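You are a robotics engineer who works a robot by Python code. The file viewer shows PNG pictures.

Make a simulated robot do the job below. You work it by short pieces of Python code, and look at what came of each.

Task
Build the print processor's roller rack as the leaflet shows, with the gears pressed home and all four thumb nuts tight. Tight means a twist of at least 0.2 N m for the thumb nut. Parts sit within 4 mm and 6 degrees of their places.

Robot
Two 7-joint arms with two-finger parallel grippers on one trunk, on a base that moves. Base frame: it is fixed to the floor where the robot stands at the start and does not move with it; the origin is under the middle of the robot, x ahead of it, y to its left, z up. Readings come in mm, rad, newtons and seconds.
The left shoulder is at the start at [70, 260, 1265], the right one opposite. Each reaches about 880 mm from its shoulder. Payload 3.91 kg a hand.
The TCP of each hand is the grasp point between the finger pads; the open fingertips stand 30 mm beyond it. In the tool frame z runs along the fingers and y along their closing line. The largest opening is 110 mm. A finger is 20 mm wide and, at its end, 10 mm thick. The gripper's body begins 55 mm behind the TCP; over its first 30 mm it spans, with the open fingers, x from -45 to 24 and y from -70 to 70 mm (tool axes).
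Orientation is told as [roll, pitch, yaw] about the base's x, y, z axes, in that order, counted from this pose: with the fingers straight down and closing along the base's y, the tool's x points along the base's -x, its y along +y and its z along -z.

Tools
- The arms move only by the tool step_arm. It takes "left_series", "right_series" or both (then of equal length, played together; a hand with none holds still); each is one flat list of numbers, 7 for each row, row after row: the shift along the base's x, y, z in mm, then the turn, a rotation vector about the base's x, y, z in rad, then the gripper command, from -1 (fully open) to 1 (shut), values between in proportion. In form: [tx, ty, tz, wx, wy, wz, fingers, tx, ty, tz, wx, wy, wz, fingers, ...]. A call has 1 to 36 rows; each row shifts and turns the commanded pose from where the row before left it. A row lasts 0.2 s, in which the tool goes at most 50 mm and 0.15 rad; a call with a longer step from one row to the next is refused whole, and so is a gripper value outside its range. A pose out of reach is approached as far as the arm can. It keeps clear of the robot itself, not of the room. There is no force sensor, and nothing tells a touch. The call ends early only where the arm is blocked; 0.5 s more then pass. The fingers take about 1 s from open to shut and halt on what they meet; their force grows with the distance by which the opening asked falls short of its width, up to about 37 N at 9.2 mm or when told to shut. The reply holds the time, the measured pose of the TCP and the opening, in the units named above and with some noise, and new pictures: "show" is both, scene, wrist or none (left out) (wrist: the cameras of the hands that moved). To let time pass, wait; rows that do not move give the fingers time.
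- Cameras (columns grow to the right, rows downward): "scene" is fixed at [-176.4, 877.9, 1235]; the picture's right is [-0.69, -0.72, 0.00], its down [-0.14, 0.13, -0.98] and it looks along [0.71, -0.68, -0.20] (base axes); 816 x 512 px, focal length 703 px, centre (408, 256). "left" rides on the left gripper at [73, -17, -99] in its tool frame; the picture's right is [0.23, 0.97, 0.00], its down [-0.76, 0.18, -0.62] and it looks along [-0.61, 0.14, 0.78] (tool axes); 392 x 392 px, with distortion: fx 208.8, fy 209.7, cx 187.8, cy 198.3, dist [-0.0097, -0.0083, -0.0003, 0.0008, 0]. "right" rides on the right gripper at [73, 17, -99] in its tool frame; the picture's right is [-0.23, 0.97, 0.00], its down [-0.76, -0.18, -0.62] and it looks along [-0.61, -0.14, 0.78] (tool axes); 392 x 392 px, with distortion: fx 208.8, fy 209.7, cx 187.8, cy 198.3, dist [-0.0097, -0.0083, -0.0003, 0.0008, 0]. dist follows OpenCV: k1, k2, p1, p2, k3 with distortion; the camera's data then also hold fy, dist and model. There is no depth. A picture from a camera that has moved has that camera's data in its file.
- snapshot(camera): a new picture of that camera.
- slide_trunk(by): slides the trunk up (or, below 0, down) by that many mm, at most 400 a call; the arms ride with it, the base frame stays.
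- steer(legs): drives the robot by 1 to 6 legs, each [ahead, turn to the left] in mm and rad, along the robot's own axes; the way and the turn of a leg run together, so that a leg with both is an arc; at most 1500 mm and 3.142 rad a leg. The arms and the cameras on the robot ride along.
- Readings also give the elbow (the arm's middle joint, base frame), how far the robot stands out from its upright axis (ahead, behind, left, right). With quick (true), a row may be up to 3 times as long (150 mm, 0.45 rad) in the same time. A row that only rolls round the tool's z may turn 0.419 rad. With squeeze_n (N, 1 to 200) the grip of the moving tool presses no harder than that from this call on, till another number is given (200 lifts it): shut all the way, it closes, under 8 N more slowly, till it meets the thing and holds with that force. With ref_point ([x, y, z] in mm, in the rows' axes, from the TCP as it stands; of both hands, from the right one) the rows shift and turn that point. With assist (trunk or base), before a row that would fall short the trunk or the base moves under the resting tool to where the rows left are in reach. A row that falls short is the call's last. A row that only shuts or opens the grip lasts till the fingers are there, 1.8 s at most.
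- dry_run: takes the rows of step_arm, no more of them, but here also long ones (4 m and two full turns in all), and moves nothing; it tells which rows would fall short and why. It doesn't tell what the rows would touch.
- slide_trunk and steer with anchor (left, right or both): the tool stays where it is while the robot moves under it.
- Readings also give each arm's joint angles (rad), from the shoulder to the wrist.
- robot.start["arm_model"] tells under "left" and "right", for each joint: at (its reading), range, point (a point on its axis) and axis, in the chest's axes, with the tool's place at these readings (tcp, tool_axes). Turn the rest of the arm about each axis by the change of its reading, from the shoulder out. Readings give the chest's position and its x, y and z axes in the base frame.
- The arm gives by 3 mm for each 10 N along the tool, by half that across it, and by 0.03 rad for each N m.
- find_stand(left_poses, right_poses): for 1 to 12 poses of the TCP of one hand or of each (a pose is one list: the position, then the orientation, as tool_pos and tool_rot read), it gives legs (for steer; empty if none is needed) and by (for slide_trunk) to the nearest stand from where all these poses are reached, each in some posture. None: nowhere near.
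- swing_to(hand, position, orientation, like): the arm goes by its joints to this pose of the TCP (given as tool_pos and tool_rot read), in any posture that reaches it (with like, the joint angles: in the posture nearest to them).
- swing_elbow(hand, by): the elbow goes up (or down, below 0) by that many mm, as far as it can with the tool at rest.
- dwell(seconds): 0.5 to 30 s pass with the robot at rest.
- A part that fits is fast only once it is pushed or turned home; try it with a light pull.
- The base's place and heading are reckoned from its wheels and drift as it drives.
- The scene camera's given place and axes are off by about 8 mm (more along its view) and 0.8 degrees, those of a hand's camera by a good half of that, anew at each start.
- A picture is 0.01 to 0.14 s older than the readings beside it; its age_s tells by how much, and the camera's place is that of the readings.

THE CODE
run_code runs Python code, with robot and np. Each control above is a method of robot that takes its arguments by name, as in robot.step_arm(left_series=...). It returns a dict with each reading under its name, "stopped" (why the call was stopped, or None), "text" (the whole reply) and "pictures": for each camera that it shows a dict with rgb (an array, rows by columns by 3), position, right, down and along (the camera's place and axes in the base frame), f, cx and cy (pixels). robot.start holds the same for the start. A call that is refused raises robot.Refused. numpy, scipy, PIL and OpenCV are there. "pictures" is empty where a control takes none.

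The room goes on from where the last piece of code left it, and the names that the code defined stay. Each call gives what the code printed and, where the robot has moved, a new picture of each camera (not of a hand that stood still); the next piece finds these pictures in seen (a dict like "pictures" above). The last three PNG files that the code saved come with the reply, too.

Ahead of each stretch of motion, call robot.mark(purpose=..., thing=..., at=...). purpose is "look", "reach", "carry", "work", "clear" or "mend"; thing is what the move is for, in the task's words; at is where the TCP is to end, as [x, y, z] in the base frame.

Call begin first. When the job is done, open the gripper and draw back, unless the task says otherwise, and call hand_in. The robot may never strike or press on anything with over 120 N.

Request:
begin()

```text
The code runs in /workdir/runs/start0.
clock: 0.0
left_tool_pos: [569.8, 226.9, 1202.6]
left_tool_rot: [0.0, -0.002, -0.001]
left_opening: 109.9
left_joint angles: [2.18, 0.38, -2.004, 1.463, -1.461, 0.576, 2.56]
left_elbow: [371.5, 373.8, 1462.6]
right_tool_pos: [367.7, -122.0, 1132.9]
right_tool_rot: [0.0, 0.002, 0.002]
right_opening: 110.2
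right_joint angles: [1.957, 0.34, -1.489, 2.337, -1.459, 0.407, -2.677]
right_elbow: [409.7, -355.2, 1405.8]
trunk travel left (down, up): [-775.0, 165.0]
robot x, y, heading: [-1.1, -0.6, -0.0]
stands out: [623.0, 284.0, 455.0, 427.0]
chest position: [-0.4, 0.5, 1264.9]
chest axes: [[1.0, 0.0, -0.0002], [0.0, 1.0, 0.0], [0.0002, 0.0, 1.0]]
at 0 s; pictures: scene, right, left
```

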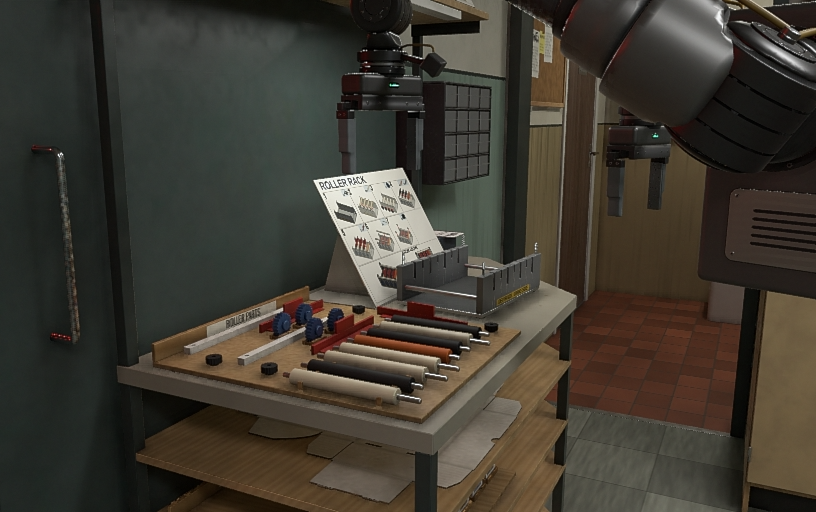

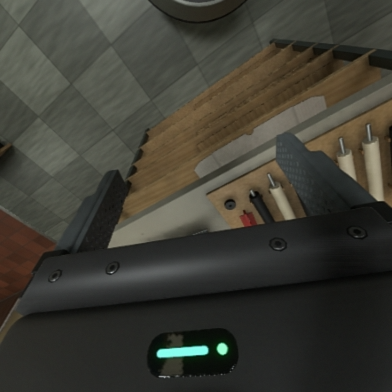

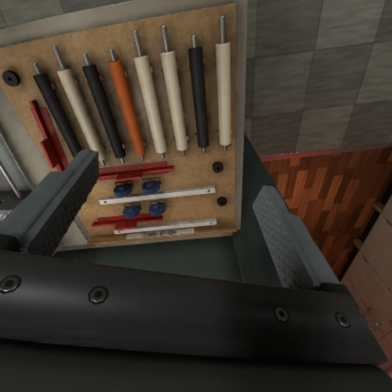

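```python
from PIL import Image
import cv2, json
s=robot.start
print(s.keys())
for k,v in s['pictures'].items():
    print(k,{kk:(vv if kk!='rgb' else vv.shape) for kk,vv in v.items()})
print(s['arm_model'])
im=s['pictures']['scene']['rgb']
def crop(im,x0,y0,x1,y1,sc,name):
    c=im[y0:y1,x0:x1]
    c=cv2.resize(c,None,fx=sc,fy=sc,interpolation=cv2.INTER_CUBIC)
    Image.fromarray(c).save(name)
crop(im,300,155,470,315,6,'a.png')
crop(im,140,270,530,430,4,'b.png')
crop(im,380,220,560,330,7,'c.png')
```

```text
dict_keys(['stopped', 'text', 'clock', 'left_tool_pos', 'left_tool_rot', 'left_opening', 'left_joint angles', 'left_elbow', 'right_tool_pos', 'right_tool_rot', 'right_opening', 'right_joint angles', 'right_elbow', 'trunk travel left (down, up)', 'robot x, y, heading', 'stands out', 'chest position', 'chest axes', 'pictures', 'arm_model'])
scene {'position': array([-176.4,  877.9, 1235. ]), 'right': array([-0.6901, -0.7237,  0.    ]), 'down': array([-0.1413,  0.1348, -0.9807]), 'along': array([ 0.7097, -0.6768, -0.1953]), 'f': 703.4, 'cx': 408.0, 'cy': 256.0, 'age_s': 0.122, 'rgb': (512, 816, 3)}
right {'position': array([ 295. , -101.4, 1232. ]), 'right': array([2.266e-01, 9.740e-01, 6.000e-04]), 'down': array([ 0.7607, -0.1774,  0.6244]), 'along': array([ 0.6082, -0.1409, -0.7812]), 'f': 208.8, 'cx': 187.8, 'cy': 198.3, 'fy': 209.7, 'dist': array([-0.0097, -0.0083, -0.0003,  0.0008,  0.    ]), 'model': 'radial', 'age_s': 0.135, 'rgb': (392, 392, 3)}
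left {'position': array([ 497. ,  208.3, 1301.7]), 'right': array([-0.2263,  0.974 , -0.0011]), 'down': array([0.7622, 0.1778, 0.6224]), 'along': array([ 0.6065,  0.1401, -0.7826]), 'f': 208.8, 'cx': 187.8, 'cy': 198.3, 'fy': 209.7, 'dist': array([-0.0097, -0.0083, -0.0003,  0.0008,  0.    ]), 'model': 'radial', 'age_s': 0.13, 'rgb': (392, 392, 3)}
{'left': {'at': [2.18009, 0.37996, -2.00364, 1.46224, -1.45997, 0.57613, 2.56092], 'range': [[-1.15192, 2.96706], [-0.40143, 2.56563], [-2.56563, 2.56563], [0.03491, 2.51327], [-1.46608, 1.46608], [-2.00713, 2.00713], [-3.00197, 3.00197]], 'point': [[69.8, 187.8, 0.1], [69.8, 260.1, 0.1], [156.2, 302.2, 60.4], [373.9, 374.3, 196.6], [533.9, 203.4, 192.0], [569.2, 226.6, 127.0], [569.2, 226.6, 72.0]], 'axis': [[0.0, -1.0, 0.0], [-0.5725, 0.0, 0.8199], [-0.7614, -0.3709, -0.5317], [0.3922, 0.3895, -0.8334], [-0.701, -0.4601, -0.5449], [-0.5487, 0.836, -0.0001], [-0.0002, 0.0001, 1.0]], 'slides': [False, False, False, False, False, False, False], 'tcp': [569.2, 226.6, -63.0], 'tool_axes': [[-1.0, 0.0, -0.0002], [0.0, 1.0, -0.0001], [0.0002, -0.0001, -1.0]]}, 'right': {'at': [1.95739, 0.34086, -1.48911, 2.33734, -1.45997, 0.40631, -2.67734], 'range': [[-1.15192, 2.96706], [-0.40143, 2.56563], [-2.56563, 2.56563], [0.03491, 2.51327], [-1.46608, 1.46608], [-2.00713, 2.00713], [-3.00197, 3.00197]], 'point': [[69.8, -187.8, 0.1], [69.8, -260.2, 0.1], [168.9, -298.1, 40.4], [408.7, -357.5, 140.8], [340.1, -134.0, 129.5], [367.5, -120.3, 58.3], [367.5, -120.3, 3.3]], 'axis': [[0.0, -1.0, 0.0], [0.3772, 0.0, -0.9261], [0.8729, -0.3343, 0.3555], [-0.4012, -0.0769, 0.9128], [0.8214, 0.4108, 0.3956], [-0.4473, 0.8944, 0.0], [0.0004, 0.0002, -1.0]], 'slides': [False, False, False, False, False, False, False], 'tcp': [367.6, -120.2, -131.7],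 'tool_axes': [[-1.0, 0.0006, -0.0004], [0.0006, 1.0, 0.0002], [0.0004, 0.0002, -1.0]]}}
at 0 s; pictures: a.png, b.png, c.png
```

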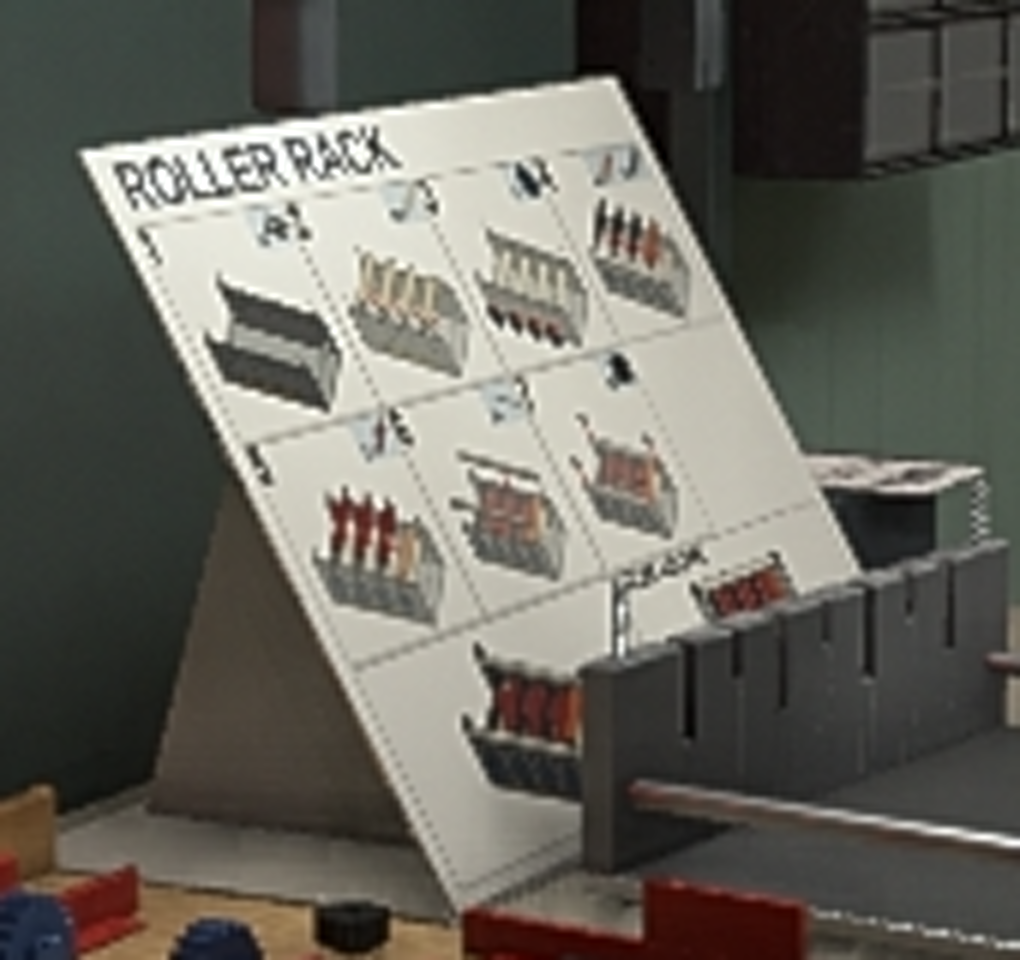

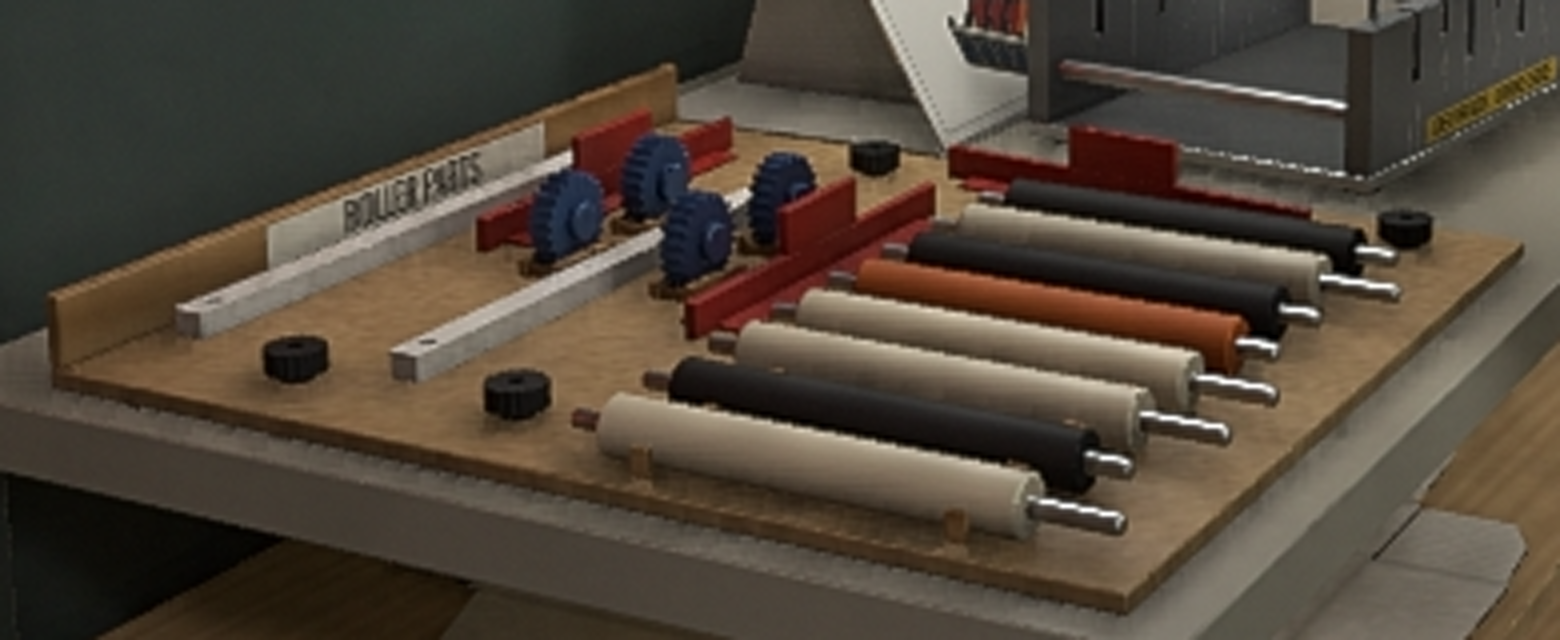

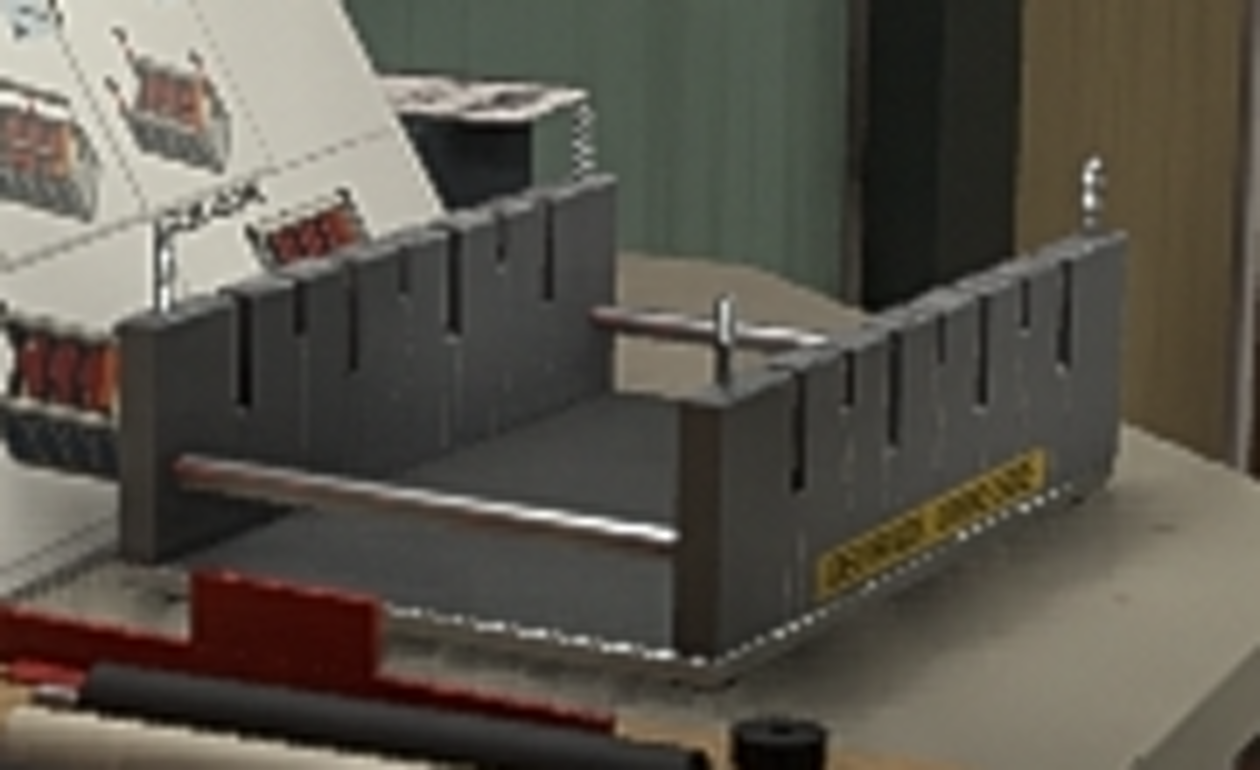

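```python
from scipy.spatial.transform import Rotation as Rot
np.set_printoptions(precision=2,suppress=True,linewidth=160)
def Kmat(c):
    return np.array([[c['f'],0,c['cx']],[0,c.get('fy',c['f']),c['cy']],[0,0,1.]])
def camR(c):
    R=np.array([c['right'],c['down'],c['along']],float)
    U,S,Vt=np.linalg.svd(R); return U@Vt
def dist(c): return np.array(c.get('dist',np.zeros(5)),float)
def ray(c,uv):
    p=cv2.undistortPoints(np.array(uv,float).reshape(1,1,2),Kmat(c),dist(c)).ravel()
    d=camR(c).T@np.array([p[0],p[1],1.]); return np.array(c['position'],float),d/np.linalg.norm(d)
def proj(c,P):
    P=np.array(P,float).reshape(-1,3)
    Q=(P-c['position'])@camR(c).T
    uv,_=cv2.projectPoints(Q,np.zeros(3),np.zeros(3),Kmat(c),dist(c))
    return uv.reshape(-1,2)
def onz(c,uv,z):
    o,d=ray(c,uv); return o+d*(z-o[2])/d[2]
def tri(obs):
    A=np.zeros((3,3));b=np.zeros(3)
    rs=[ray(c,uv) for c,uv in obs]
    for o,d in rs:
        M=np.eye(3)-np.outer(d,d);A+=M;b+=M@o
    P=np.linalg.solve(A,b)
    return P,[float(np.linalg.norm(np.cross(P-o,d))) for o,d in rs]
def avgshot(cam,n=6):
    ims=[];
    for i in range(n):
        r=robot.snapshot(camera=cam); c=r['pictures'][cam]; ims.append(c['rgb'].astype(float))
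    c=dict(c); c['rgb']=np.clip(np.mean(ims,0),0,255).astype(np.uint8); return c
def gcrop(c,x0,y0,x1,y1,sc,name,gamma=1.0,step=10,pts=None):
    im=c['rgb'] if isinstance(c,dict) else c
    a=im[y0:y1,x0:x1]
    a=(255*(a/255.)**gamma).astype(np.uint8)
    a=cv2.resize(a,None,fx=sc,fy=sc,interpolation=cv2.INTER_CUBIC).copy()
    if step:
        for x in range((x0//step+1)*step,x1,step):
            X=int((x-x0+0.5)*sc); cv2.line(a,(X,0),(X,8),(255,255,0),1)
            cv2.putText(a,str(x),(X-12,20),cv2.FONT_HERSHEY_SIMPLEX,0.35,(255,255,0),1)
        for y in range((y0//step+1)*step,y1,step):
            Y=int((y-y0+0.5)*sc); cv2.line(a,(0,Y),(8,Y),(255,255,0),1)
            cv2.putText(a,str(y),(10,Y+4),cv2.FONT_HERSHEY_SIMPLEX,0.35,(255,255,0),1)
    if pts is not None:
        for u,v in pts:
            cv2.drawMarker(a,(int((u-x0+0.5)*sc),int((v-y0+0.5)*sc)),(0,255,0),cv2.MARKER_CROSS,9,1)
    Image.fromarray(a).save(name)
S0=avgshot('scene');L0=avgshot('left');R0=avgshot('right')
gcrop(L0,0,0,260,260,5,'a.png',0.8,20)
gcrop(S0,140,270,530,430,4,'b.png',0.8,20)
gcrop(R0,180,100,392,260,6,'c.png',0.8,20)
print(robot.snapshot(camera='left')['text'])
```

```text
taken
at 0 s; pictures: a.png, b.png, c.png
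```

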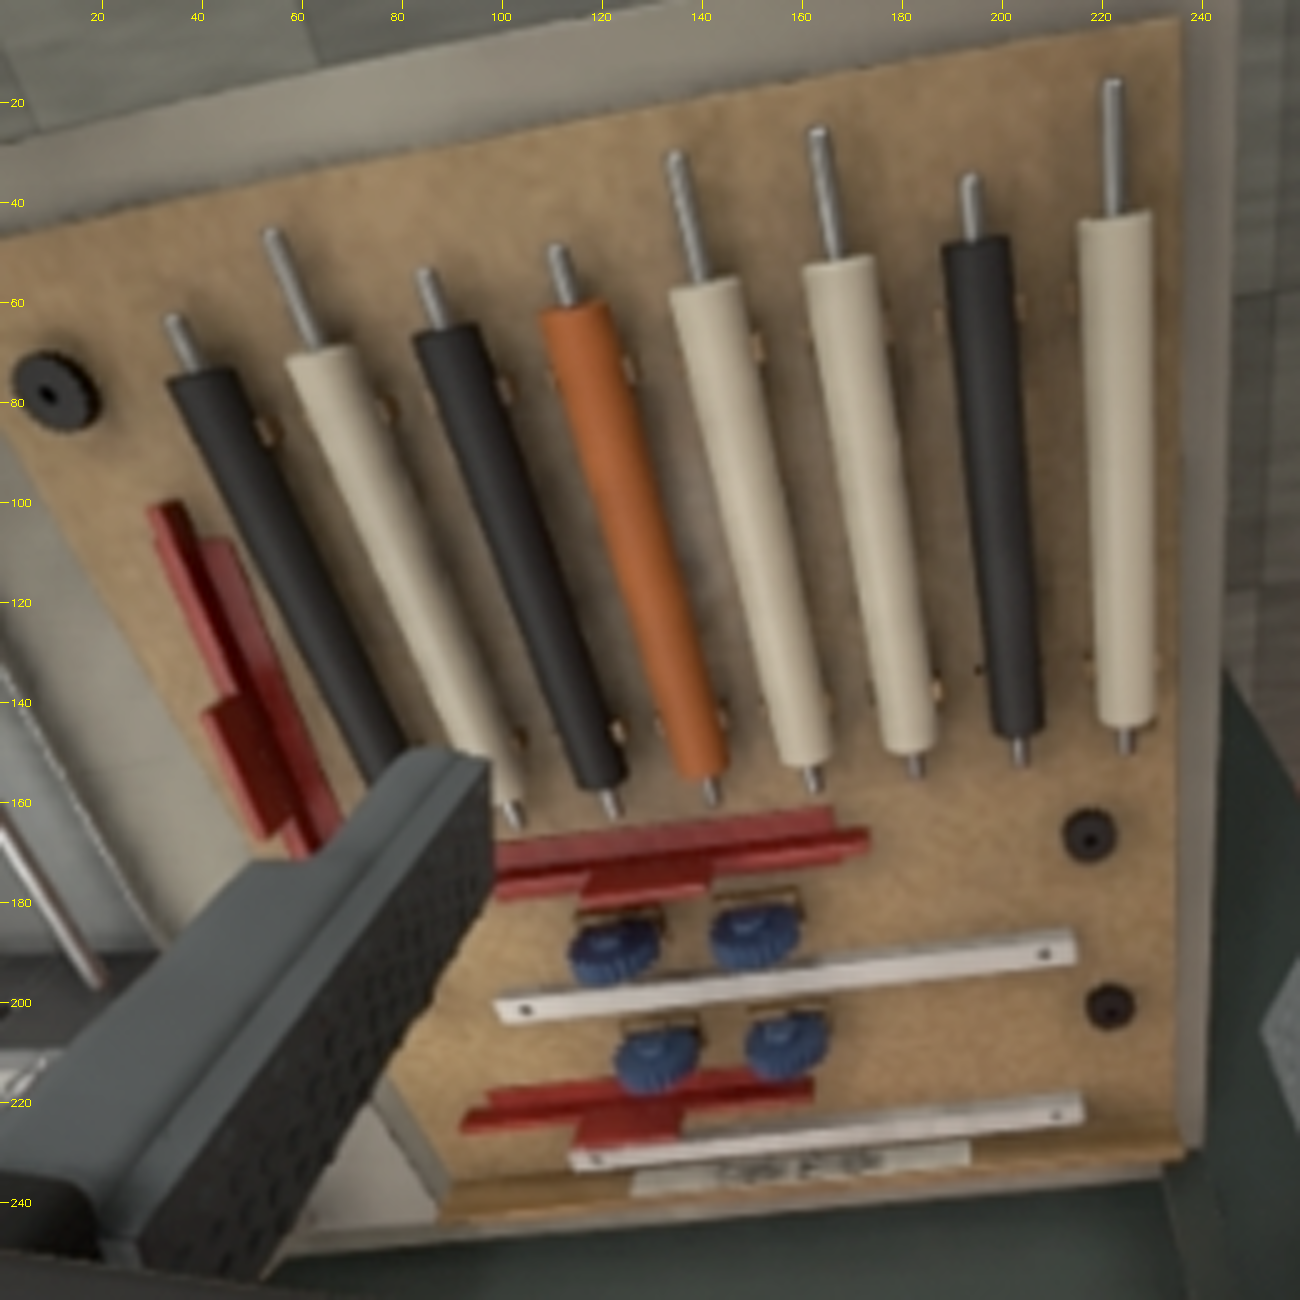

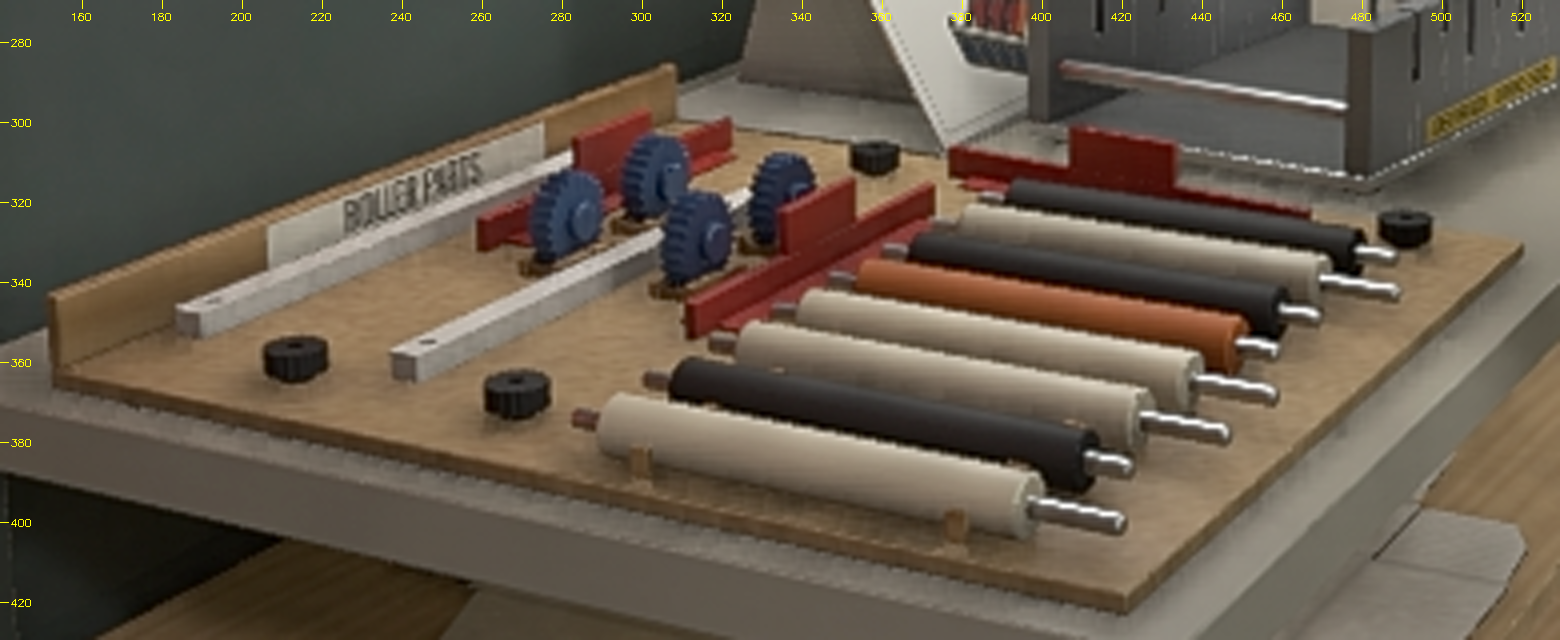

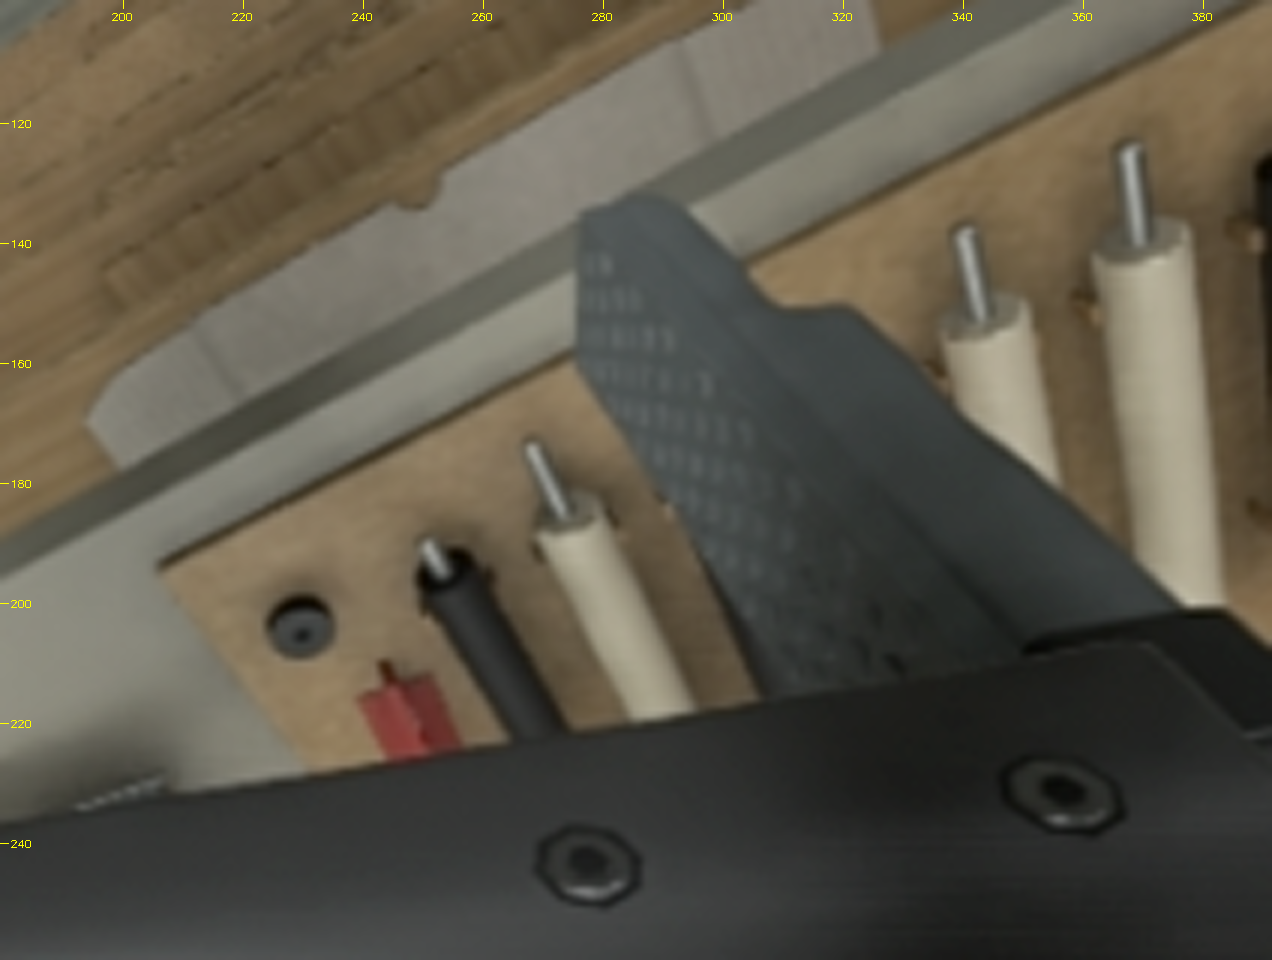

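```python
def L(u,v): return (u/5-0.5,v/5-0.5)
def Sb(u,v): return (140+u/4-0.5,270+v/4-0.5)
def Rr(u,v): return (180+u/6-0.5,100+v/6-0.5)
pts={
'nutA':[(L0,L(50,394)),(S0,Sb(1405,216)),(R0,Rr(301,634))],
'nutB':[(L0,L(1089,839)),(S0,Sb(518,379))],
'nutC':[(L0,L(1110,1012)),(S0,Sb(296,345))],
'bar1h':[(L0,L(1045,954)),(S0,Sb(428,342))],
'bar2h':[(L0,L(1056,1114)),(S0,Sb(214,300))],
'r8tip':[(L0,L(1113,80)),(S0,Sb(1122,523))],
'r8end':[(L0,L(1127,752)),(S0,Sb(574,417))],
'r7tip':[(L0,L(968,175)),(S0,Sb(1130,467))],
'r6tip':[(L0,L(818,128)),(S0,Sb(1226,433)),(R0,Rr(1130,150))],
'r5tip':[(L0,L(675,152)),(S0,Sb(1274,394)),(R0,Rr(965,234))],
'r2tip':[(L0,L(271,230)),(S0,Sb(1396,291)),(R0,Rr(533,445))],
'r1tip':[(L0,L(173,315)),(S0,Sb(1393,256)),(R0,Rr(428,545))],
'bcorner':[(L0,L(1178,15)),(S0,Sb(1128,597))],
'bcorner2':[(R0,Rr(160,570)),(S0,Sb(1522,243))],
}
for k,o in pts.items():
    P,e=tri(o); print(k,P,np.round(e,1))
gcrop(S0,380,220,560,330,8,'a.png',0.8,10)
gcrop(S0,300,155,470,315,7,'b.png',1.0,10)
```

```text
nutA [623.11 -87.5  867.72] [13.   8.6  9.7]
nutB [720.85 327.67 864.3 ] [8.2 8.2]
nutC [816.48 370.03 865.88] [9.6 9.6]
bar1h [790.25 326.33 862.53] [9.4 9.4]
bar2h [896.44 364.49 864.8 ] [9.9 9.9]
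r8tip [460.03 253.71 859.48] [3.6 3.6]
r8end [676.27 331.66 861.52] [7.6 7.6]
r7tip [494.9  214.6  858.57] [3.1 3.1]
r6tip [490.13 171.27 866.04] [7.8 6.  7.7]
r5tip [506.51 127.71 866.35] [8.5 6.8 8.3]
r2tip [555.41  -1.51 867.09] [11.5  7.8  9.4]
r1tip [588.75 -38.41 867.68] [11.7  8.9  9.3]
bcorner [438.86 270.93 845.08] [3.1 3.1]
bcorner2 [ 584.97 -127.99  850.61] [4.8 4.8]
at 0 s; pictures: a.png, b.png
```

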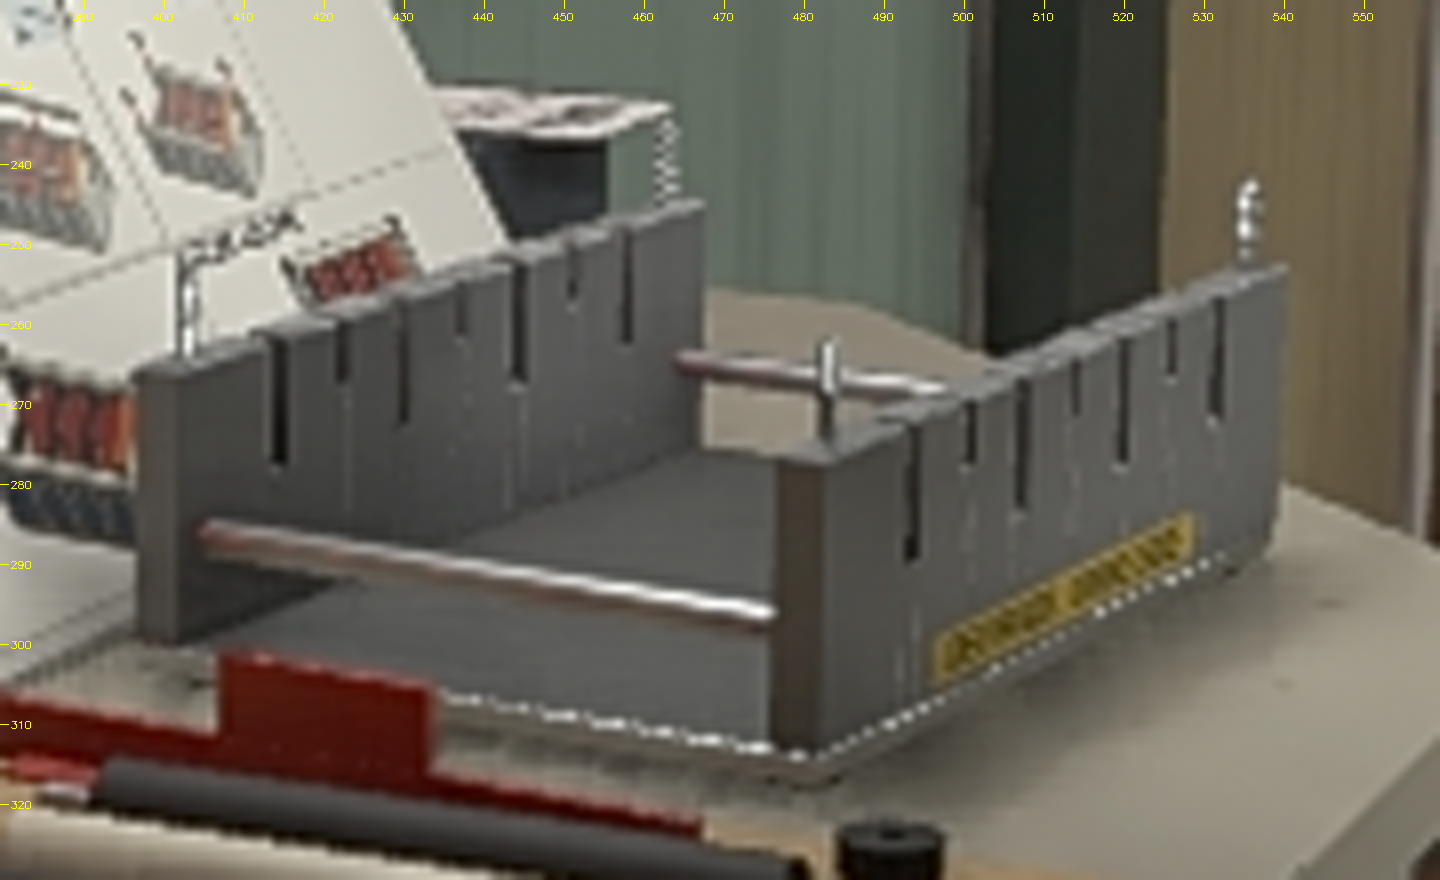

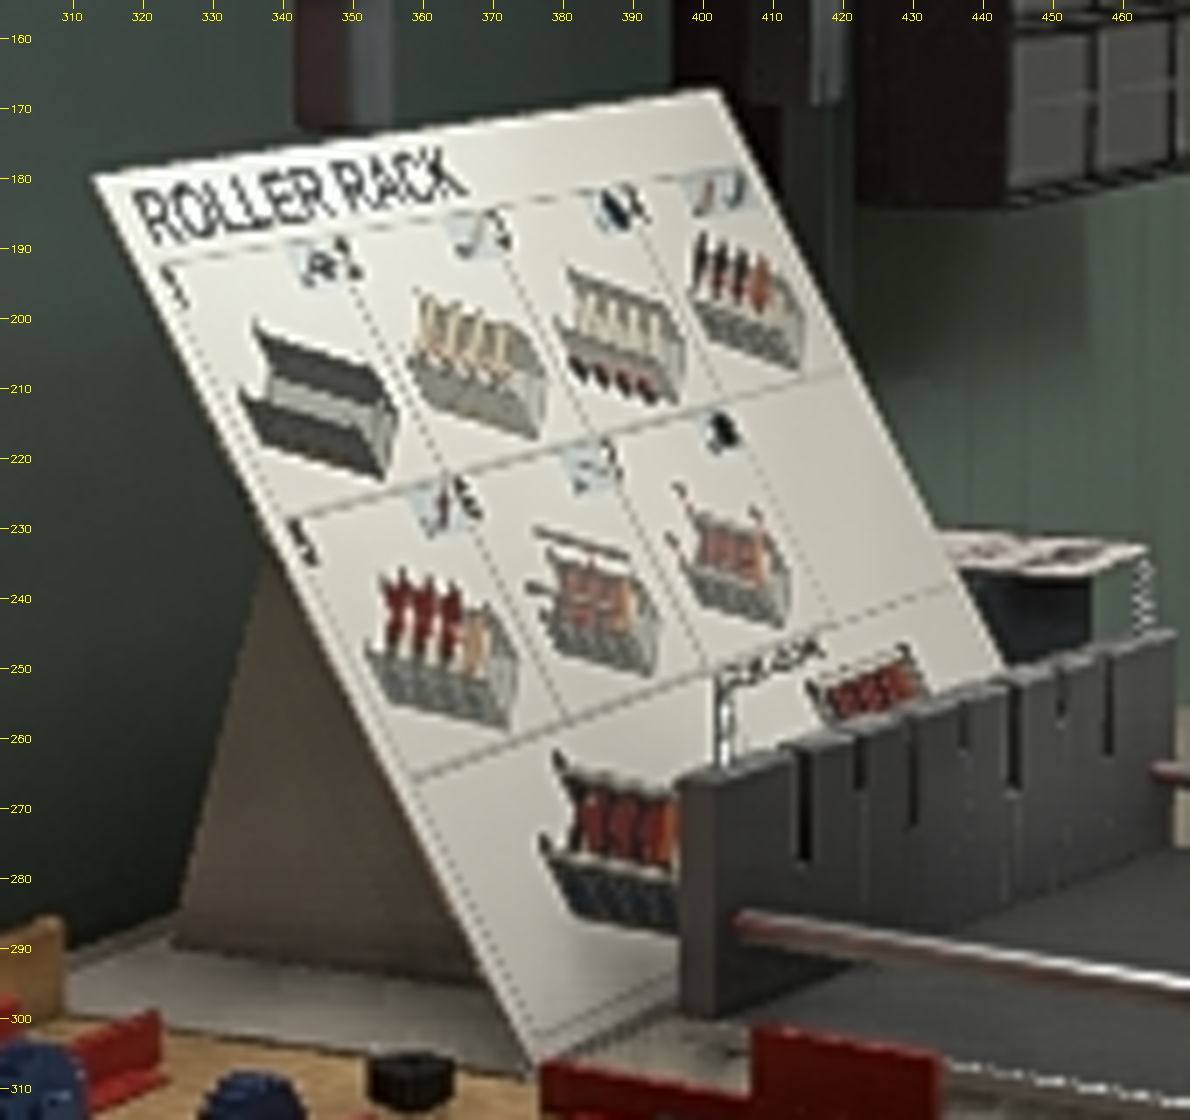

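```python
th=np.radians(20); U=np.array([np.cos(th),np.sin(th),0]); V=np.array([-np.sin(th),np.cos(th),0])
def uvz(P): return np.array([P@U,P@V,P[2]])
for k,o in pts.items():
    P,e=tri(o); 
    print(k,uvz(P), 'scene on z', uvz(onz(S0,[x for c,x in o if c is S0][0],862)), 'left', [uvz(onz(c,x,862)) for c,x in o if c is not S0])
def Sa(u,v): return (380+u/8-0.5,220+v/8-0.5)
for z in (840,850):
  print(z)
  for k,p in dict(fl=Sa(825,780),fr=Sa(1270,560),bl=Sa(140,665),leaf=(376,308),easel=(324,289.5),tabFL=(433,435),tabBL=(118,367),tabFR=(577,294)).items():
    print(k,uvz(onz(S0,p,z)))
print('base edge',[onz(R0,p,z) for p in [(195,22),(152,2),(248,2)] for z in (0,100,200)])
gcrop(R0,120,0,280,60,7,'a.png',0.7,20)
gcrop(S0,0,0,816,512,2,'b.png',0.6,50)
```

```text
nutA [ 555.61 -295.34  867.72] scene on z [ 549.14 -292.92  862.  ] left [array([ 560.6 , -315.31,  862.  ]), array([ 560.81, -286.91,  862.  ])]
nutB [789.45  61.36 864.3 ] scene on z [780.01  62.12 862.  ] left [array([799.61,  65.09, 862.  ])]
nutC [893.8   68.46 865.88] scene on z [882.92  69.67 862.  ] left [array([908.76,  72.89, 862.  ])]
bar1h [854.2   36.36 862.53] scene on z [838.33  43.59 862.  ] left [array([865.45,  40.01, 862.  ])]
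bar2h [967.04  35.9  864.8 ] scene on z [951.95  41.39 862.  ] left [array([983.2 ,  39.56, 862.  ])]
r8tip [519.06  81.07 859.48] scene on z [513.11  85.1  862.  ] left [array([522.46,  82.29, 862.  ])]
r8end [748.91  80.36 861.52] scene on z [736.5   85.74 862.  ] left [array([756.48,  83.74, 862.  ])]
r7tip [538.45  32.39 858.57] scene on z [531.91  38.96 862.  ] left [array([541.27,  33.65, 862.  ])]
r6tip [519.15  -6.69 866.04] scene on z [514.64  -6.15 862.  ] left [array([522.98, -13.74, 862.  ]), array([525.43,   4.24, 862.  ])]
r5tip [519.65 -53.23 866.35] scene on z [514.4  -51.24 862.  ] left [array([523.13, -61.89, 862.  ]), array([526.66, -42.55, 862.  ])]
r2tip [ 521.4  -191.38  867.09] scene on z [ 515.45 -188.12  862.  ] left [array([ 525.03, -206.34,  862.  ]), array([ 527.17, -181.86,  862.  ])]
r1tip [ 540.1  -237.46  867.68] scene on z [ 533.27 -233.38  862.  ] left [array([ 543.71, -254.34,  862.  ]), array([ 547.56, -228.97,  862.  ])]
bcorner [505.06 104.49 845.08] scene on z [486.28 137.22 862.  ] left [array([508.97, 102.82, 862.  ])]
bcorner2 [ 505.92 -320.34  850.61] scene on z [ 488.54 -276.76  862.  ] left [array([ 503.78, -317.15,  862.  ])]
840
fl [ 603.51 -397.8   840.  ]
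fr [ 567.69 -669.55  840.  ]
bl [ 807.82 -420.02  840.  ]
leaf [ 827.46 -361.97  840.  ]
easel [1013.15 -448.85  840.  ]
tabFL [473.27 130.58 840.  ]
tabBL [1027.26  131.44  840.  ]
tabFR [ 477.33 -667.39  840.  ]
850
fl [ 591.63 -365.32  850.  ]
fr [ 556.73 -630.19  850.  ]
bl [ 790.77 -386.97  850.  ]
leaf [ 809.91 -330.39  850.  ]
easel [ 990.91 -415.07  850.  ]
tabFL [464.69 149.69 850.  ]
tabBL [1004.66  150.52  850.  ]
tabFR [ 468.65 -628.08  850.  ]
base edge [array([266.45, -60.88,   0.  ]), array([268.77, -64.17, 100.  ]), array([271.09, -67.46, 200.  ]), array([ 156.17, -229.27,    0.  ]), array([ 167.44, -218.89,  100.  ]), array([ 178.71, -208.51,  200.  ]), array([250.62, 178.72,   0.  ]), array([254.22, 155.98, 100.  ]), array([257.83, 133.25, 200.  ])]
at 0 s; pictures: a.png, b.png
```

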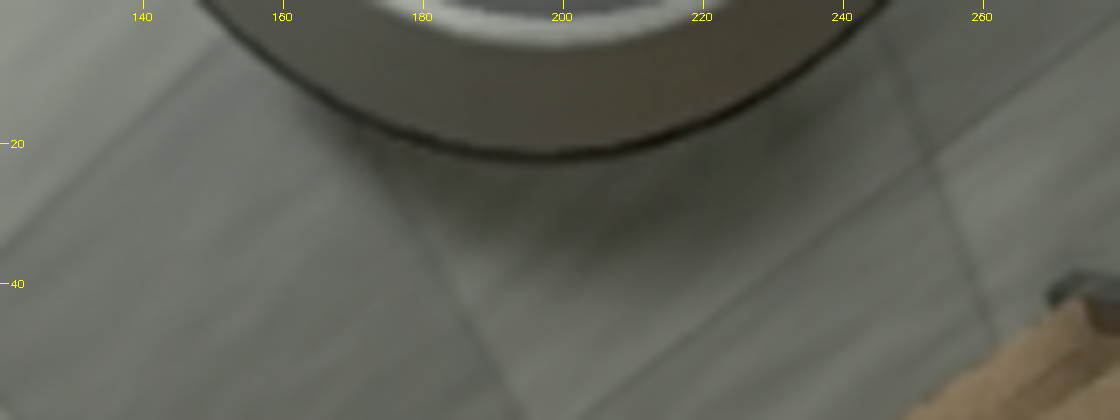

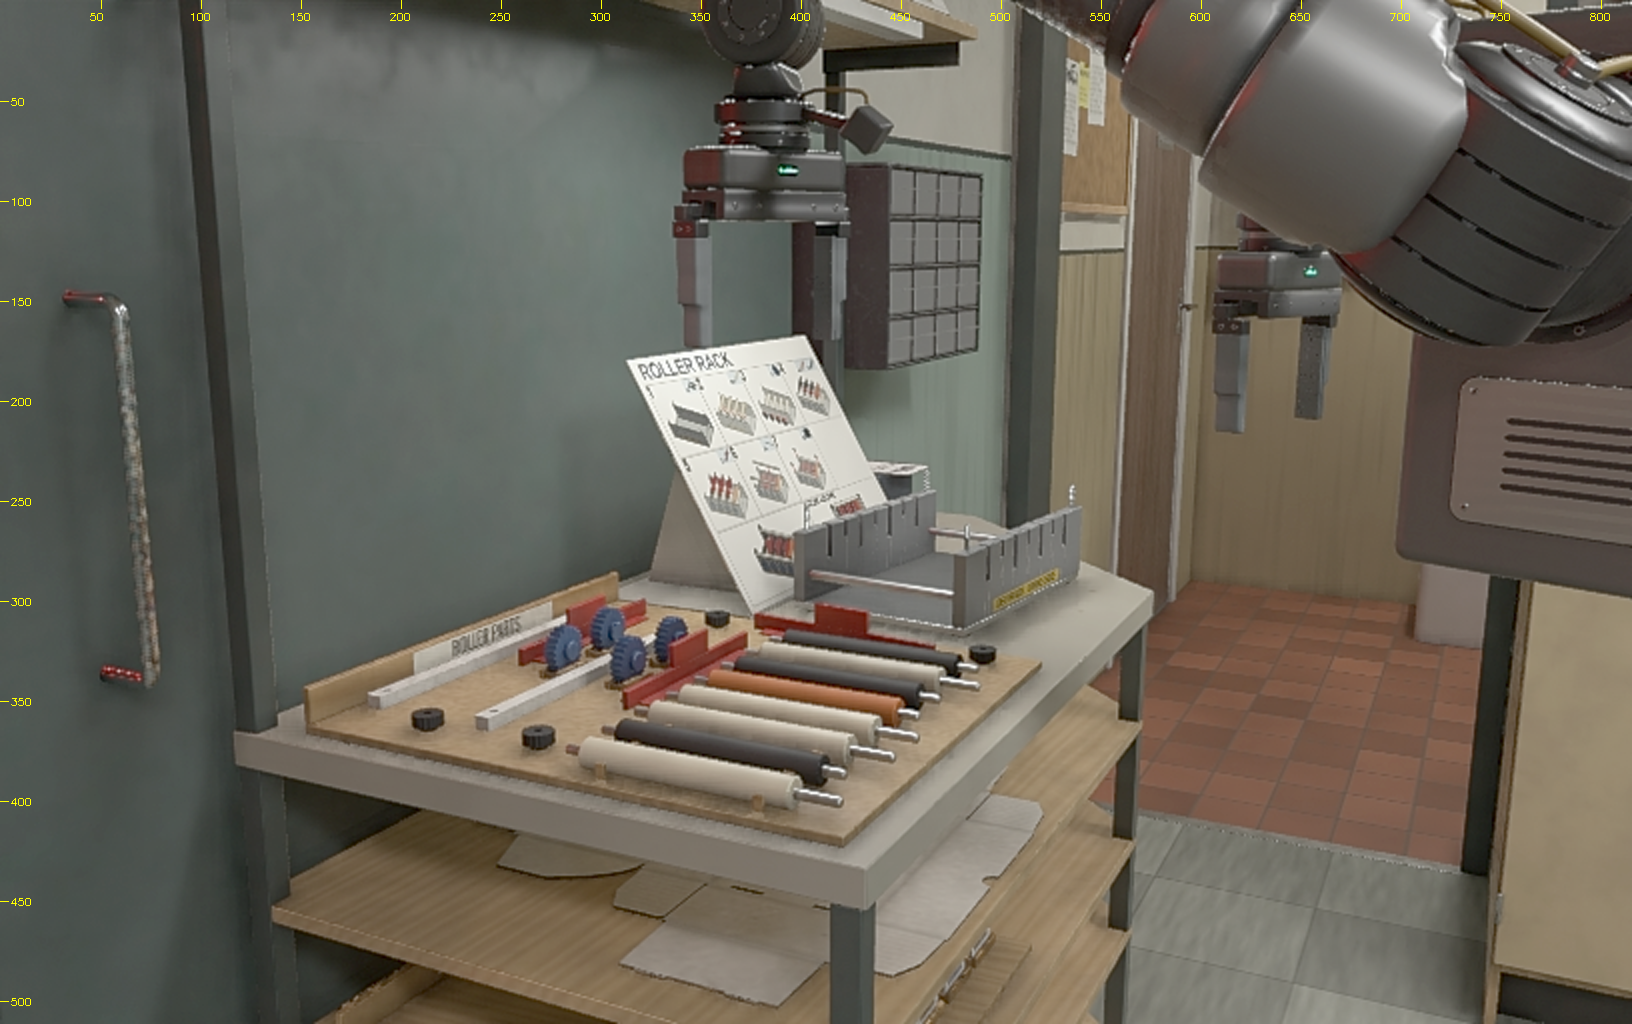

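```python
def onu(c,uv,u):
    o,d=ray(c,uv); return o+d*(u-o@U)/(d@U)
def onv(c,uv,v):
    o,d=ray(c,uv); return o+d*(v-o@V)/(d@V)
print('cab',uvz(onz(S0,(746,500),0)),uvz(onz(S0,(812,505),0)),'post',uvz(onz(S0,(737,436),0)))
P=onu(S0,(417,30),1020); print('bracket',uvz(P),uvz(onv(S0,(480,25),P@V)),uvz(onv(S0,(487,17),P@V-40)))
print('leaf top',uvz(onv(S0,(313,180),-375)),uvz(onv(S0,(402,168),-690)))
from scipy.optimize import least_squares
AM=s['arm_model']
def fk(hand,q):
    m=AM[hand]; R=np.eye(3); t=np.zeros(3); P=[]
    for i in range(7):
        a=np.array(m['axis'][i]);a=a/np.linalg.norm(a);p=np.array(m['point'][i])
        P.append(R@p+t)
        Ri=Rot.from_rotvec(a*(q[i]-m['at'][i])).as_matrix()
        t=t+R@(p-Ri@p); R=R@Ri
    return R@np.array(m['tcp'])+t, R@np.array(m['tool_axes']).T, P
R_DOWN=np.diag([-1.,1,-1])
def rpy2R(rpy): return Rot.from_euler('xyz',rpy).as_matrix()@R_DOWN
def R2rpy(R): return Rot.from_matrix(R@R_DOWN.T).as_euler('xyz')
def Rz(a): return Rot.from_rotvec([0,0,a]).as_matrix()
def ik(hand,p,R,q0,margin=0.03,w=0.002):
    rg=np.array(AM[hand]['range']); lo=rg[:,0]+margin; hi=rg[:,1]-margin
    q0=np.clip(q0,lo+1e-4,hi-1e-4)
    def f(q):
        pp,RR,_=fk(hand,q)
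        return np.r_[(pp-p)/100,Rot.from_matrix(RR@R.T).as_rotvec()*2,w*(q-q0)]
    r=least_squares(f,q0,bounds=(lo,hi),max_nfev=60)
    e=r.fun; return r.x,np.linalg.norm(e[:3])*100,np.linalg.norm(e[3:6])/2
def tochest(stand,p,R):
    u,v,h,z=stand  # h: heading relative to base frame
    c=u*U+v*V+np.array([0,0,z]); Rh=Rz(h)
    return Rh.T@(p-c),Rh.T@R
def W(u,v,z): return u*U+v*V+np.array([0,0,z])
targets={'r8':(640,80,865,0),'r1':(640,-240,865,0),'slot1':(700,-450,890,-8),'slot4':(675,-620,890,-8),'gear4':(560,-610,890,-8),'studFR':(770,-680,960,-8),'studFL':(800,-430,960,-8),
'bar2':(975,-90,865,90),'bar2b':(975,-90,865,-90),'gearfar':(905,-130,875,0),'nutC':(900,70,870,0),'nutD':(850,-290,870,0),'barplace':(785,-555,950,82),'barplaceb':(785,-555,950,-98),'hi':(640,-240,1050,0)}
import time
def evalstand(hand,stand):
    out=[]
    for k,(u,v,z,yw) in targets.items():
        p,R=tochest(stand,W(u,v,z),Rz(th+np.radians(yw))@R_DOWN)
        q,ep,er=ik(hand,p,R,np.array(AM[hand]['at']))
        out.append(f"{k}:{ep:.0f}/{er:.2f}")
    print(stand,' '.join(out))
t0=time.time()
for st in [(160,-480,-0.17,1265),(160,-480,-0.17,1150),(160,-480,-0.17,1050),(160,-420,-0.5,1150),(160,-420,-0.5,1050),(160,-500,0,1100),(160,-500,0.35,1100)]:
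    evalstand('left',st)
print(time.time()-t0)
```

```text
cab [   76.45 -1493.34     0.  ] [ -115.6  -1554.77     0.  ] post [  118.4  -1997.29     0.  ]
bracket [1020.   -958.14 1469.78] [ 833.46 -958.14 1473.06] [ 828.88 -998.14 1497.91]
leaf top [ 985.79 -375.   1100.6 ] [ 931.84 -690.   1107.47]
(160, -480, -0.17, 1265) r8:0/0.00 r1:0/0.00 slot1:8/0.06 slot4:16/0.11 gear4:45/0.34 studFR:0/0.00 studFL:0/0.00 bar2:21/0.13 bar2b:7/0.05 gearfar:0/0.00 nutC:2/0.02 nutD:0/0.00 barplace:63/0.31 barplaceb:0/0.00 hi:13/0.10
(160, -480, -0.17, 1150) r8:0/0.00 r1:7/0.05 slot1:19/0.15 slot4:27/0.20 gear4:59/0.46 studFR:0/0.00 studFL:0/0.00 bar2:15/0.10 bar2b:6/0.04 gearfar:0/0.00 nutC:7/0.05 nutD:0/0.00 barplace:101/0.78 barplaceb:0/0.00 hi:31/0.15
(160, -480, -0.17, 1050) r8:0/0.00 r1:19/0.12 slot1:22/0.16 slot4:28/0.21 gear4:62/0.47 studFR:0/0.00 studFL:0/0.00 bar2:10/0.14 bar2b:11/0.08 gearfar:0/0.00 nutC:12/0.10 nutD:0/0.00 barplace:90/0.88 barplaceb:0/0.00 hi:55/0.12
(160, -420, -0.5, 1150) r8:0/0.00 r1:14/0.06 slot1:32/0.25 slot4:42/0.32 gear4:74/0.57 studFR:12/0.09 studFL:5/0.04 bar2:7/0.03 bar2b:0/0.00 gearfar:0/0.00 nutC:0/0.00 nutD:0/0.00 barplace:118/0.89 barplaceb:0/0.00 hi:109/0.62
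(160, -420, -0.5, 1050) r8:0/0.00 r1:114/0.43 slot1:38/0.27 slot4:44/0.33 gear4:80/0.58 studFR:7/0.05 studFL:1/0.01 bar2:13/0.12 bar2b:36/0.08 gearfar:96/0.06 nutC:0/0.00 nutD:54/0.04 barplace:116/0.99 barplaceb:0/0.00 hi:127/0.60
(160, -500, 0, 1100) r8:0/0.00 r1:5/0.04 slot1:11/0.09 slot4:18/0.13 gear4:51/0.39 studFR:0/0.00 studFL:0/0.00 bar2:27/0.17 bar2b:18/0.12 gearfar:0/0.00 nutC:17/0.12 nutD:0/0.00 barplace:84/0.77 barplaceb:0/0.00 hi:0/0.00
(160, -500, 0.35, 1100) r8:0/0.00 r1:0/0.00 slot1:0/0.00 slot4:1/0.01 gear4:24/0.18 studFR:38/0.25 studFL:0/0.00 bar2:38/0.18 bar2b:45/0.28 gearfar:16/0.11 nutC:37/0.24 nutD:0/0.00 barplace:17/0.07 barplaceb:5/0.04 hi:0/0.00
6.414012432098389
at 0 s; pictures: none, as the robot has not moved
```

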